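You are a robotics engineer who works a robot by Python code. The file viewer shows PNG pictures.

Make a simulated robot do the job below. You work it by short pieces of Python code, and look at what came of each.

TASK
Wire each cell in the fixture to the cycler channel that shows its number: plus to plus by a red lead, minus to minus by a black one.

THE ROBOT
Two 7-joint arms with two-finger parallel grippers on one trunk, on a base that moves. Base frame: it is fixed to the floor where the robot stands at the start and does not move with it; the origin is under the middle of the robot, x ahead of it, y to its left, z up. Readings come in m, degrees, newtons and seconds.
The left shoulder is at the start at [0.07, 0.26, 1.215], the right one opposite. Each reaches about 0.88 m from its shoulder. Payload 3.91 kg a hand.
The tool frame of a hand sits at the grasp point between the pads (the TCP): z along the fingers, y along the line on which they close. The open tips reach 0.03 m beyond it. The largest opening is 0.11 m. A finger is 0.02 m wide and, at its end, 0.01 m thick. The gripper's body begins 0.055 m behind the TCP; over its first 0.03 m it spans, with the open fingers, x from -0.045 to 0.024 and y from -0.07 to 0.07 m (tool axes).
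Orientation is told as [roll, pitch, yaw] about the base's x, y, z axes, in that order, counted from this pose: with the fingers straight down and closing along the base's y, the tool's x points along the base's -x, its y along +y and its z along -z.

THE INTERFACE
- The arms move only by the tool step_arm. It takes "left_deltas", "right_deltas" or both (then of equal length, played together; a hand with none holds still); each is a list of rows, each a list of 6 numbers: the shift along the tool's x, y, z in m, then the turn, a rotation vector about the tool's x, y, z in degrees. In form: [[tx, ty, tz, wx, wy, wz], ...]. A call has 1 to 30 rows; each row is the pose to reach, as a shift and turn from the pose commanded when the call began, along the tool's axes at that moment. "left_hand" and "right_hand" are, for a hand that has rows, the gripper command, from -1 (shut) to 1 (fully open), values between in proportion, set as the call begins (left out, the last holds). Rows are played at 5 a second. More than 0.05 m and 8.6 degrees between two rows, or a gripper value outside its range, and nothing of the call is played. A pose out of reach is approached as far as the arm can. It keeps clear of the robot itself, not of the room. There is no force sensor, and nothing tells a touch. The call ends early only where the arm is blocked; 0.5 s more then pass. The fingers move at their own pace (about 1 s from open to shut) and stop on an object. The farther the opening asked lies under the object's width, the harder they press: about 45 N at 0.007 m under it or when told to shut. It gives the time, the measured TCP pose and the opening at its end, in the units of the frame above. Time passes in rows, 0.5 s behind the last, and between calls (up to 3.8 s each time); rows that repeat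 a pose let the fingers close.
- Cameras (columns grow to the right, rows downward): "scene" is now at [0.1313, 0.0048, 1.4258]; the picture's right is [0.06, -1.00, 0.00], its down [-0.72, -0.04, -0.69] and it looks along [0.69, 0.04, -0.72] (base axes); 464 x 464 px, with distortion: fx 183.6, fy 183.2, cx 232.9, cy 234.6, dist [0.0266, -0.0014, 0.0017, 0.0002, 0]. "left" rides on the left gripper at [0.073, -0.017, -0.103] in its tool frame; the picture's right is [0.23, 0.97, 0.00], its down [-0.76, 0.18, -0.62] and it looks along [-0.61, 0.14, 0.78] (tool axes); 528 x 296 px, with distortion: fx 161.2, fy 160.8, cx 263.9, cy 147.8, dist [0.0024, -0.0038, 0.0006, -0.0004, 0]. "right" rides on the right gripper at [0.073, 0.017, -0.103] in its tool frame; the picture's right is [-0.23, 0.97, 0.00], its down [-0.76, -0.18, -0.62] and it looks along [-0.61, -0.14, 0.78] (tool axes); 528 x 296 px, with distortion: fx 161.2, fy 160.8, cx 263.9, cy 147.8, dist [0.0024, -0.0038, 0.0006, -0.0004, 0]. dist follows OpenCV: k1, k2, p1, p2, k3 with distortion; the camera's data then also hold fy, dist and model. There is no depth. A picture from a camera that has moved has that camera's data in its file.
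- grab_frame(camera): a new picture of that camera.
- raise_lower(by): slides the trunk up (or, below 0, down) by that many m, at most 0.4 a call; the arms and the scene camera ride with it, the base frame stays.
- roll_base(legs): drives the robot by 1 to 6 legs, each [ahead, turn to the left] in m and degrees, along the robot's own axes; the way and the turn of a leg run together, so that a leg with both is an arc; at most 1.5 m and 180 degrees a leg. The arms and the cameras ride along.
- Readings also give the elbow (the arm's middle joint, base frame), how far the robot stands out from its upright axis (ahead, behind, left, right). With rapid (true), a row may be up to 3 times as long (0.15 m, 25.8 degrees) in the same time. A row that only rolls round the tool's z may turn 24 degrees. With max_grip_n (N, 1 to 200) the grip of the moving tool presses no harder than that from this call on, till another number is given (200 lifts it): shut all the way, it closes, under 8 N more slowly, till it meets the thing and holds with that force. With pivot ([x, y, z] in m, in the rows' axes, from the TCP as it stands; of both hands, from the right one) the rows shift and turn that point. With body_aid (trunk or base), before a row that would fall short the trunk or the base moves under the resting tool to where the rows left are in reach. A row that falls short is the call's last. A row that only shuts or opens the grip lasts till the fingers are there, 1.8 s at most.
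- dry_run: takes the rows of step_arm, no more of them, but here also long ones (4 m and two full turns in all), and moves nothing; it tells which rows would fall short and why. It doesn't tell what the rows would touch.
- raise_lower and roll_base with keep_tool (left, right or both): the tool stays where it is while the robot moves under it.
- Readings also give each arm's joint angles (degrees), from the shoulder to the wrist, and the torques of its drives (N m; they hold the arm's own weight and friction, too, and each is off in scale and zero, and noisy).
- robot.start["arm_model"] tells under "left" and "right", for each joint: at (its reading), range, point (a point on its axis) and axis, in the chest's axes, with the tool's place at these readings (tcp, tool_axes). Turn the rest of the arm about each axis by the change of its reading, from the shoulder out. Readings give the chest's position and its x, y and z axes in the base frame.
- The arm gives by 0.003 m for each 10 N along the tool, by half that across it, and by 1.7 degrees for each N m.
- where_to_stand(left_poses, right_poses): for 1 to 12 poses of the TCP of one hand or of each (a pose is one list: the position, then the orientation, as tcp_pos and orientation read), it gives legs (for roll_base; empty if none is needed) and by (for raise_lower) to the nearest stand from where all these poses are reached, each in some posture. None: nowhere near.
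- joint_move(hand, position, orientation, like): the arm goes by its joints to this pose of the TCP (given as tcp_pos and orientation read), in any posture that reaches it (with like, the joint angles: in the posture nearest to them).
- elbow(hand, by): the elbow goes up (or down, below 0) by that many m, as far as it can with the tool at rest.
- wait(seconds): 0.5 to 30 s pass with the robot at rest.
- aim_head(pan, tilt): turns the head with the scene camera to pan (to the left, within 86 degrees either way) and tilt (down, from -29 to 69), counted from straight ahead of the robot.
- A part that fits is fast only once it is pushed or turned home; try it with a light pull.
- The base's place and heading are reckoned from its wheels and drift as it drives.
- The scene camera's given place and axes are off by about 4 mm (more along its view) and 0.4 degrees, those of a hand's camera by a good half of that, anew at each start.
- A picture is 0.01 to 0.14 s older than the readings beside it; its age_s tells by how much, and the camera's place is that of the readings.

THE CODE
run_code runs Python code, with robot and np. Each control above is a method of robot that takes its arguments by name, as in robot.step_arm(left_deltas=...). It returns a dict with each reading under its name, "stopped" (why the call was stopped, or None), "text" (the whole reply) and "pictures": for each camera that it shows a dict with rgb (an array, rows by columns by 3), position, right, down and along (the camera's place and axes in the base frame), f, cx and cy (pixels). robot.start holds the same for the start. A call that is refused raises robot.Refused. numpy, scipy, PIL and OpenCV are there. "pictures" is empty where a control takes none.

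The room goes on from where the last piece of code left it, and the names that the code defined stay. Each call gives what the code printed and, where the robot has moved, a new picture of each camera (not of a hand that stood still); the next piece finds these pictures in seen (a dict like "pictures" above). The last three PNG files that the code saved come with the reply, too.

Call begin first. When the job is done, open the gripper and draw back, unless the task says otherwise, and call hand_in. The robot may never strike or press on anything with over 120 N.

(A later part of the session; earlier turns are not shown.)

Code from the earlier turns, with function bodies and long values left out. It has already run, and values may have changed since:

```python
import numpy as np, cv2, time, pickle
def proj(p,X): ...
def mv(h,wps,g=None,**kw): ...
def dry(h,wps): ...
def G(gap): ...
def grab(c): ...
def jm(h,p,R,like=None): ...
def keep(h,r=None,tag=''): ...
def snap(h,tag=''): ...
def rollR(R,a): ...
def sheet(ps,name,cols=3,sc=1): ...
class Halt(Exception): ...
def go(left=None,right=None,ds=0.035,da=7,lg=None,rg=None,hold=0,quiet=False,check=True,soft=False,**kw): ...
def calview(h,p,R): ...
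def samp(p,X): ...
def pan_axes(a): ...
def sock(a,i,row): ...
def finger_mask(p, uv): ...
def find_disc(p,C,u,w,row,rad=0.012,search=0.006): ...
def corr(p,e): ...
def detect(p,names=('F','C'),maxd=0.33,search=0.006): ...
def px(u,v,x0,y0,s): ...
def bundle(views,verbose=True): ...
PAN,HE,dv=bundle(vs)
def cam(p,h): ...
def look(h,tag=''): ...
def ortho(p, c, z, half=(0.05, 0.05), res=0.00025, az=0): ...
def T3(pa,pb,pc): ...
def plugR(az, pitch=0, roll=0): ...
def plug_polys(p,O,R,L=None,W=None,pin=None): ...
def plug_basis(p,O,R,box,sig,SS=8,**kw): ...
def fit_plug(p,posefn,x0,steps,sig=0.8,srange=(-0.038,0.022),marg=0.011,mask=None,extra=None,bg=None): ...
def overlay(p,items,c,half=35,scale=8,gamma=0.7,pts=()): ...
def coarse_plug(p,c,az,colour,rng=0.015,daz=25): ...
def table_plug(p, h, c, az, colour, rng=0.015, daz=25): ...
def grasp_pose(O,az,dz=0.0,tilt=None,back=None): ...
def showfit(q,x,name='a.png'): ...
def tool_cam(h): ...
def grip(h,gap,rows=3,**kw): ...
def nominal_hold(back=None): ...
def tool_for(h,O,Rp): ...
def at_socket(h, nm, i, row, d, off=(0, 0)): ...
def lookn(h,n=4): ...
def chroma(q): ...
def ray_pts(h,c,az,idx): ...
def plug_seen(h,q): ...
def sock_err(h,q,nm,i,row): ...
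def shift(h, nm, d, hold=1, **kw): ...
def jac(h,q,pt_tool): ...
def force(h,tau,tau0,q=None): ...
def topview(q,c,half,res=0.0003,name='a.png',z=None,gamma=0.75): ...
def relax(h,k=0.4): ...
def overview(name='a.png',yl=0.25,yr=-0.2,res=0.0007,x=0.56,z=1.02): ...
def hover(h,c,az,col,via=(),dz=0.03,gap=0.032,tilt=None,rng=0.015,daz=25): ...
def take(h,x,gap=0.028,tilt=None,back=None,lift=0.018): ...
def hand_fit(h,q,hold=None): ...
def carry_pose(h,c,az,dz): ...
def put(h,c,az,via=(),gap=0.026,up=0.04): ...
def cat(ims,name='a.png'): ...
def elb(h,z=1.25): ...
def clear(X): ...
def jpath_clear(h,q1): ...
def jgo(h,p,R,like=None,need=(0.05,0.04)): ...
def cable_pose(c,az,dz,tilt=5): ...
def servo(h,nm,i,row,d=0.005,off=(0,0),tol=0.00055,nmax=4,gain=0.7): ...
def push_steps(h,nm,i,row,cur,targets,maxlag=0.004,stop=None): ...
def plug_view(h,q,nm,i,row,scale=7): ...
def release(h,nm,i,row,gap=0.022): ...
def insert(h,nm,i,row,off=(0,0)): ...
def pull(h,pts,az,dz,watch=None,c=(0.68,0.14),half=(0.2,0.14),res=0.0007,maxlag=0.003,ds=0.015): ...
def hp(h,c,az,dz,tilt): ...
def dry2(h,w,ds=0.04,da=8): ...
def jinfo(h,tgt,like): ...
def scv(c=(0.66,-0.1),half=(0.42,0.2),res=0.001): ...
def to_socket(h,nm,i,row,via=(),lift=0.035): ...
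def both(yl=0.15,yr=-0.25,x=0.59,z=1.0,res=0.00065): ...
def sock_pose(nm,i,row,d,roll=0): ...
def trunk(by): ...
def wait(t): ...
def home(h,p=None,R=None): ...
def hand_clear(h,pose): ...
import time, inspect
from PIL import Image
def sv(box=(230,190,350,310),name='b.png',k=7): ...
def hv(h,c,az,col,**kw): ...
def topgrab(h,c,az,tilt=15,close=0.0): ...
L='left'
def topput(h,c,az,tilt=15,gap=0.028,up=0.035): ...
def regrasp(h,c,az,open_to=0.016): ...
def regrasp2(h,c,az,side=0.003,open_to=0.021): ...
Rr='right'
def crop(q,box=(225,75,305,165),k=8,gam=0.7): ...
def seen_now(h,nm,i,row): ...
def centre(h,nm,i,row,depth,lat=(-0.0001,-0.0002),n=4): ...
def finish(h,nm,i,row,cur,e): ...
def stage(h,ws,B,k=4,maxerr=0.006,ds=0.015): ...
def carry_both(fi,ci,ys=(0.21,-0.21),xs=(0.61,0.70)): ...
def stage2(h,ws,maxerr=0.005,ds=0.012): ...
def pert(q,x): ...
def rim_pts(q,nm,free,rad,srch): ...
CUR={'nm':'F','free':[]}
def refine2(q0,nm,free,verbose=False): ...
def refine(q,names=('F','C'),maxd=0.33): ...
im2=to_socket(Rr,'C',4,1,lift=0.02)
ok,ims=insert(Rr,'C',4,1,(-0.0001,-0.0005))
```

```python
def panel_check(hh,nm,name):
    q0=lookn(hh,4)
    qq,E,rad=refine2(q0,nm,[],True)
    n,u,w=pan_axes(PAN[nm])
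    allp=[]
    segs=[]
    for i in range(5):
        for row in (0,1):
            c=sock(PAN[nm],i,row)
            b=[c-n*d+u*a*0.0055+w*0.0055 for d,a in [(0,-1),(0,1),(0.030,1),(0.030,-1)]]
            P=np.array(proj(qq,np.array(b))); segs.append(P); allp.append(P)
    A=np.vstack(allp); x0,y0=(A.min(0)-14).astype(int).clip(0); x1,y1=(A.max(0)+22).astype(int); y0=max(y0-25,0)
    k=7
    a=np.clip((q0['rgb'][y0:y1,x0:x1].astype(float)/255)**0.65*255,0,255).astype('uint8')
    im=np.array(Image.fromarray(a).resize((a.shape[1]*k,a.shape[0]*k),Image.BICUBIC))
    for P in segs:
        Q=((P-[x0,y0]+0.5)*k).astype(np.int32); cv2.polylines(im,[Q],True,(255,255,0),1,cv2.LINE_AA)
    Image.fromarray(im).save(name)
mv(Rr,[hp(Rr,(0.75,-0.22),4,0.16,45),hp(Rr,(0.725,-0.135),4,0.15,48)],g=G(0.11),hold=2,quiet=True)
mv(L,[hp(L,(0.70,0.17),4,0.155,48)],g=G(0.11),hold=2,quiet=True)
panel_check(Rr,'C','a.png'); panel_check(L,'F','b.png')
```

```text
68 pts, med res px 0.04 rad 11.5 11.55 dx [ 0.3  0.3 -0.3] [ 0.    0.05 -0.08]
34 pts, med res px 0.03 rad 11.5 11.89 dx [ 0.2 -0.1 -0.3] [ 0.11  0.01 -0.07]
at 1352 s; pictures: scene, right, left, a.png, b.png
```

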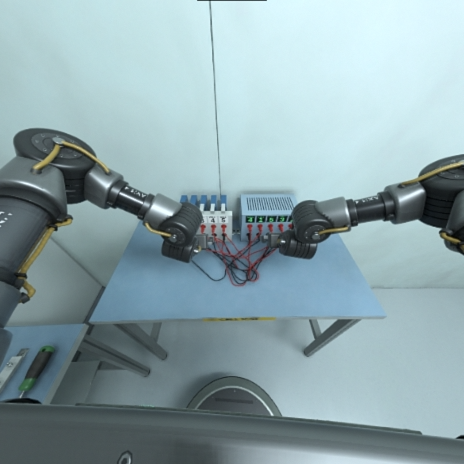

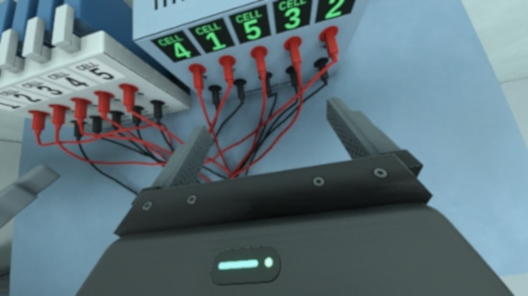

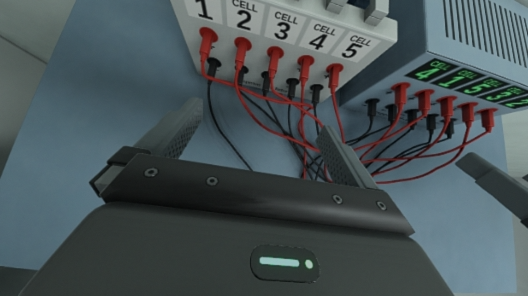

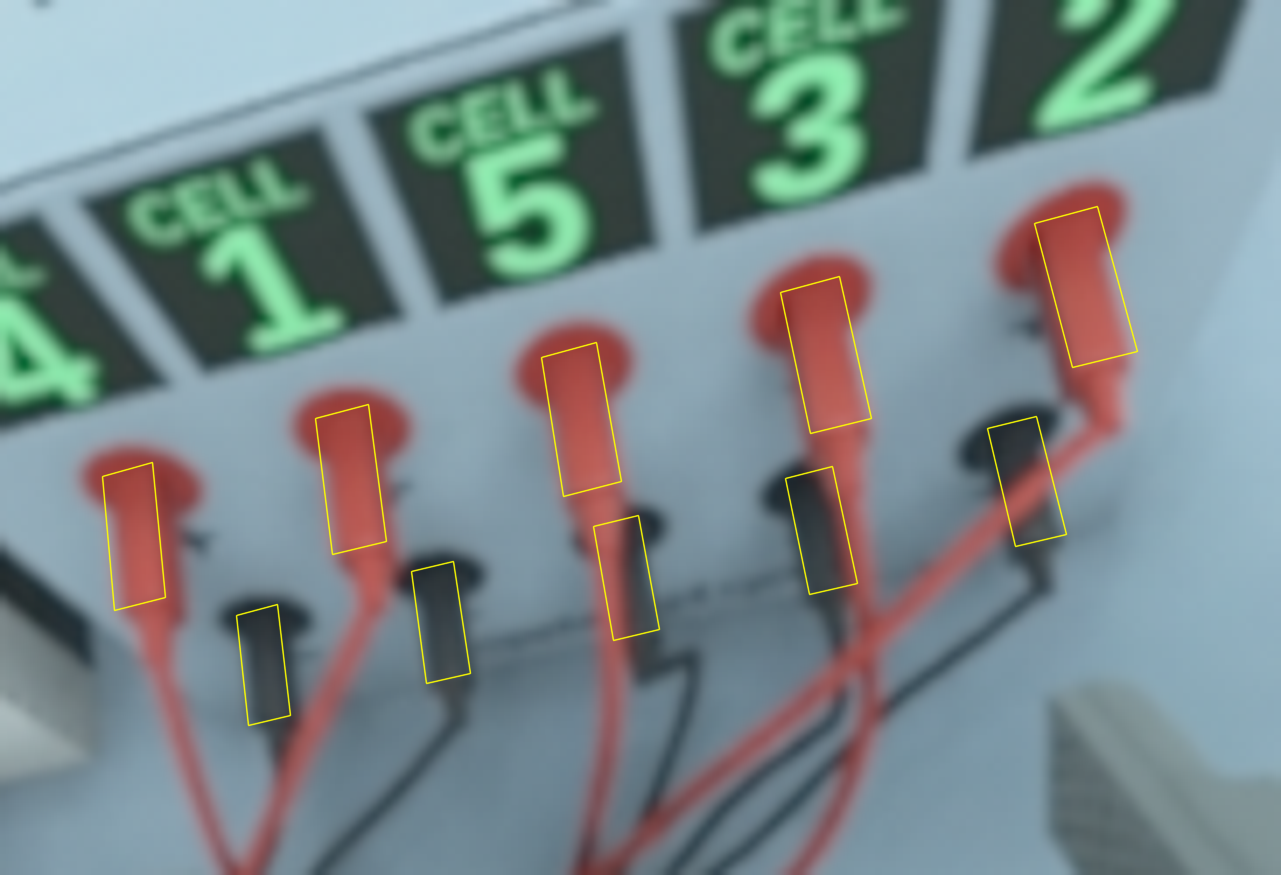

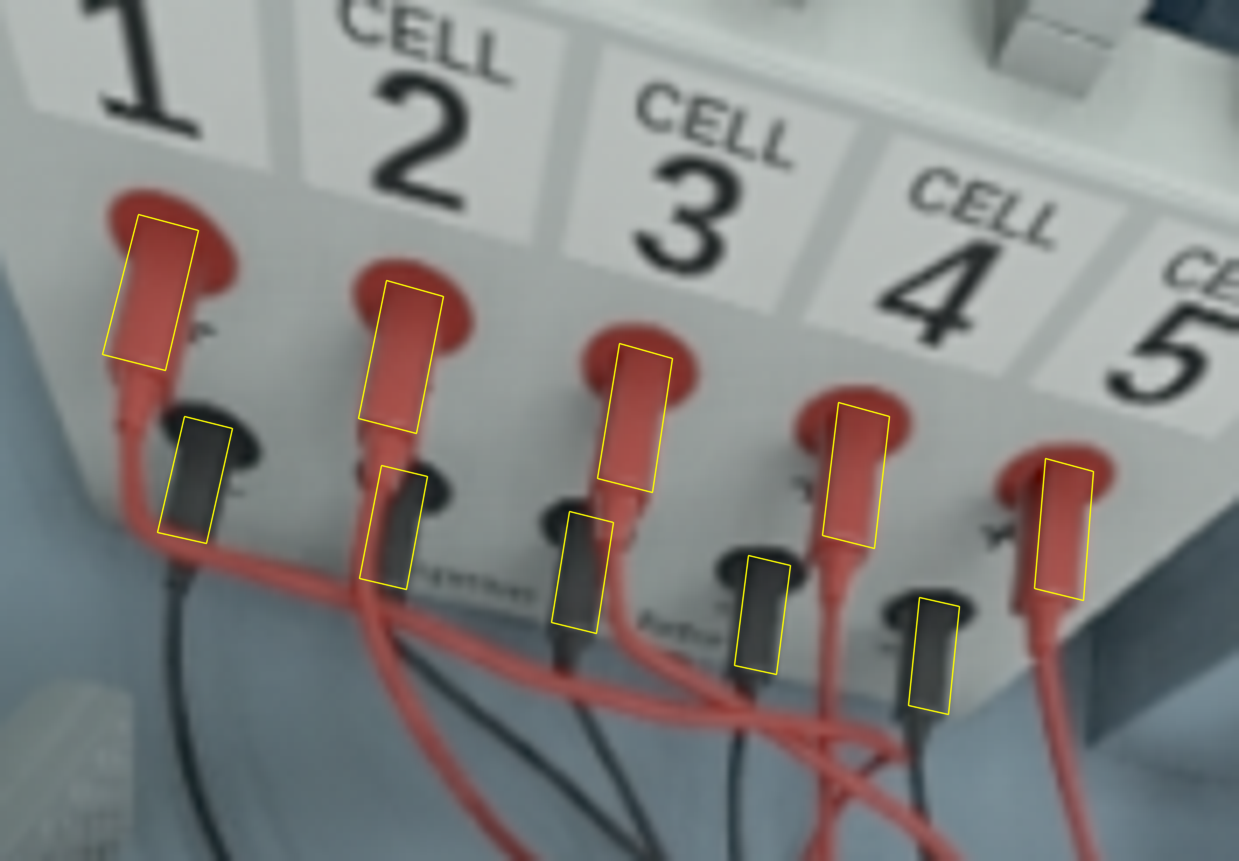

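```python
go(left=[hp(L,(0.68,0.24),-5,0.22,42),hp(L,(0.60,0.42),-15,0.27,38)],right=[hp(Rr,(0.70,-0.22),10,0.22,42),hp(Rr,(0.60,-0.42),15,0.27,38)],lg=1,rg=1,hold=3)
wait(3)
S=np.mean([grab('scene')['rgb'].astype(float) for _ in range(4)],0).astype('uint8')
Image.fromarray(S[180:310,155:325]).resize((1190,910),Image.LANCZOS).save('a.png')
print(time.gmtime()[3:5])
```

```text
left [0.5687 0.4276 1.1208] [  0.   37.8 165. ] gap 0.1097 err mm [ 0.8 -0.2 -1.7] [ 0.1  0.2 -0. ] q [121.1, 81.3, -114.2, 129.1, -60.0, -12.4, -59.6]
right [ 0.5673 -0.4285  1.1215] [  -0.1   38.2 -165. ] gap 0.1102 err mm [-3.1 -0.  -0.7] [ 0.1 -0.2  0.1] q [119.2, 81.6, -112.4, 128.8, -59.6, -12.4, -60.4]
(3, 7)
at 1358 s; pictures: scene, right, left, a.png
```

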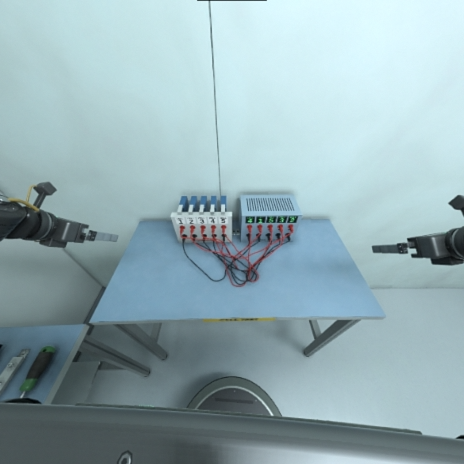

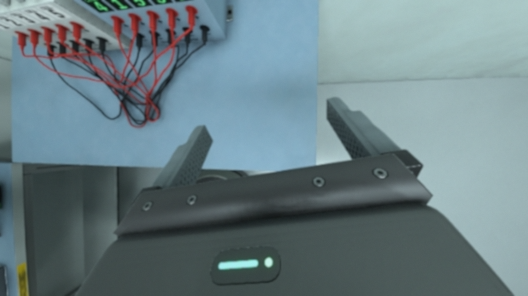

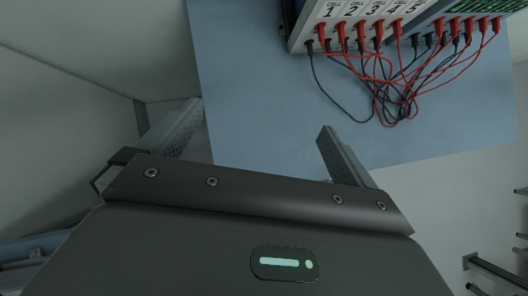

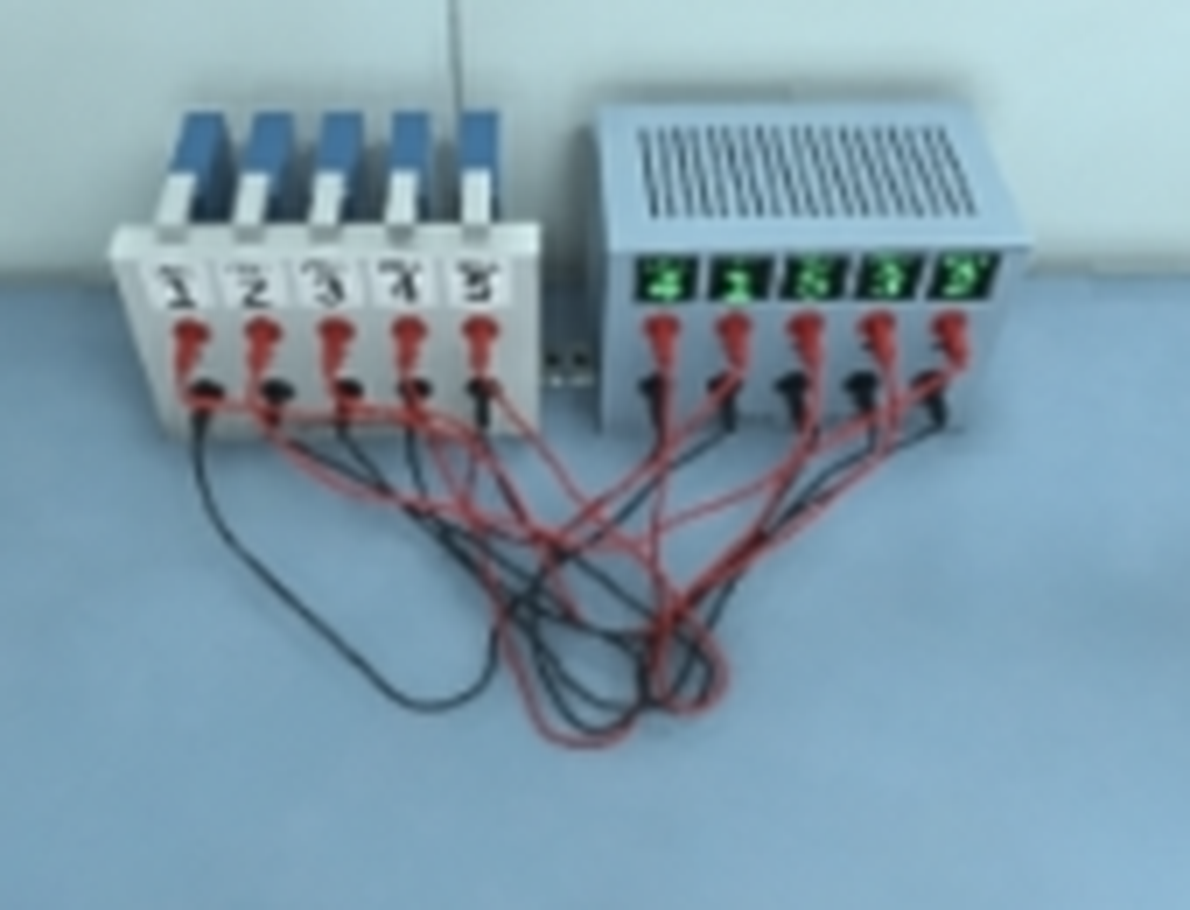

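Request:
hand_in()

```text
Handed in.
```

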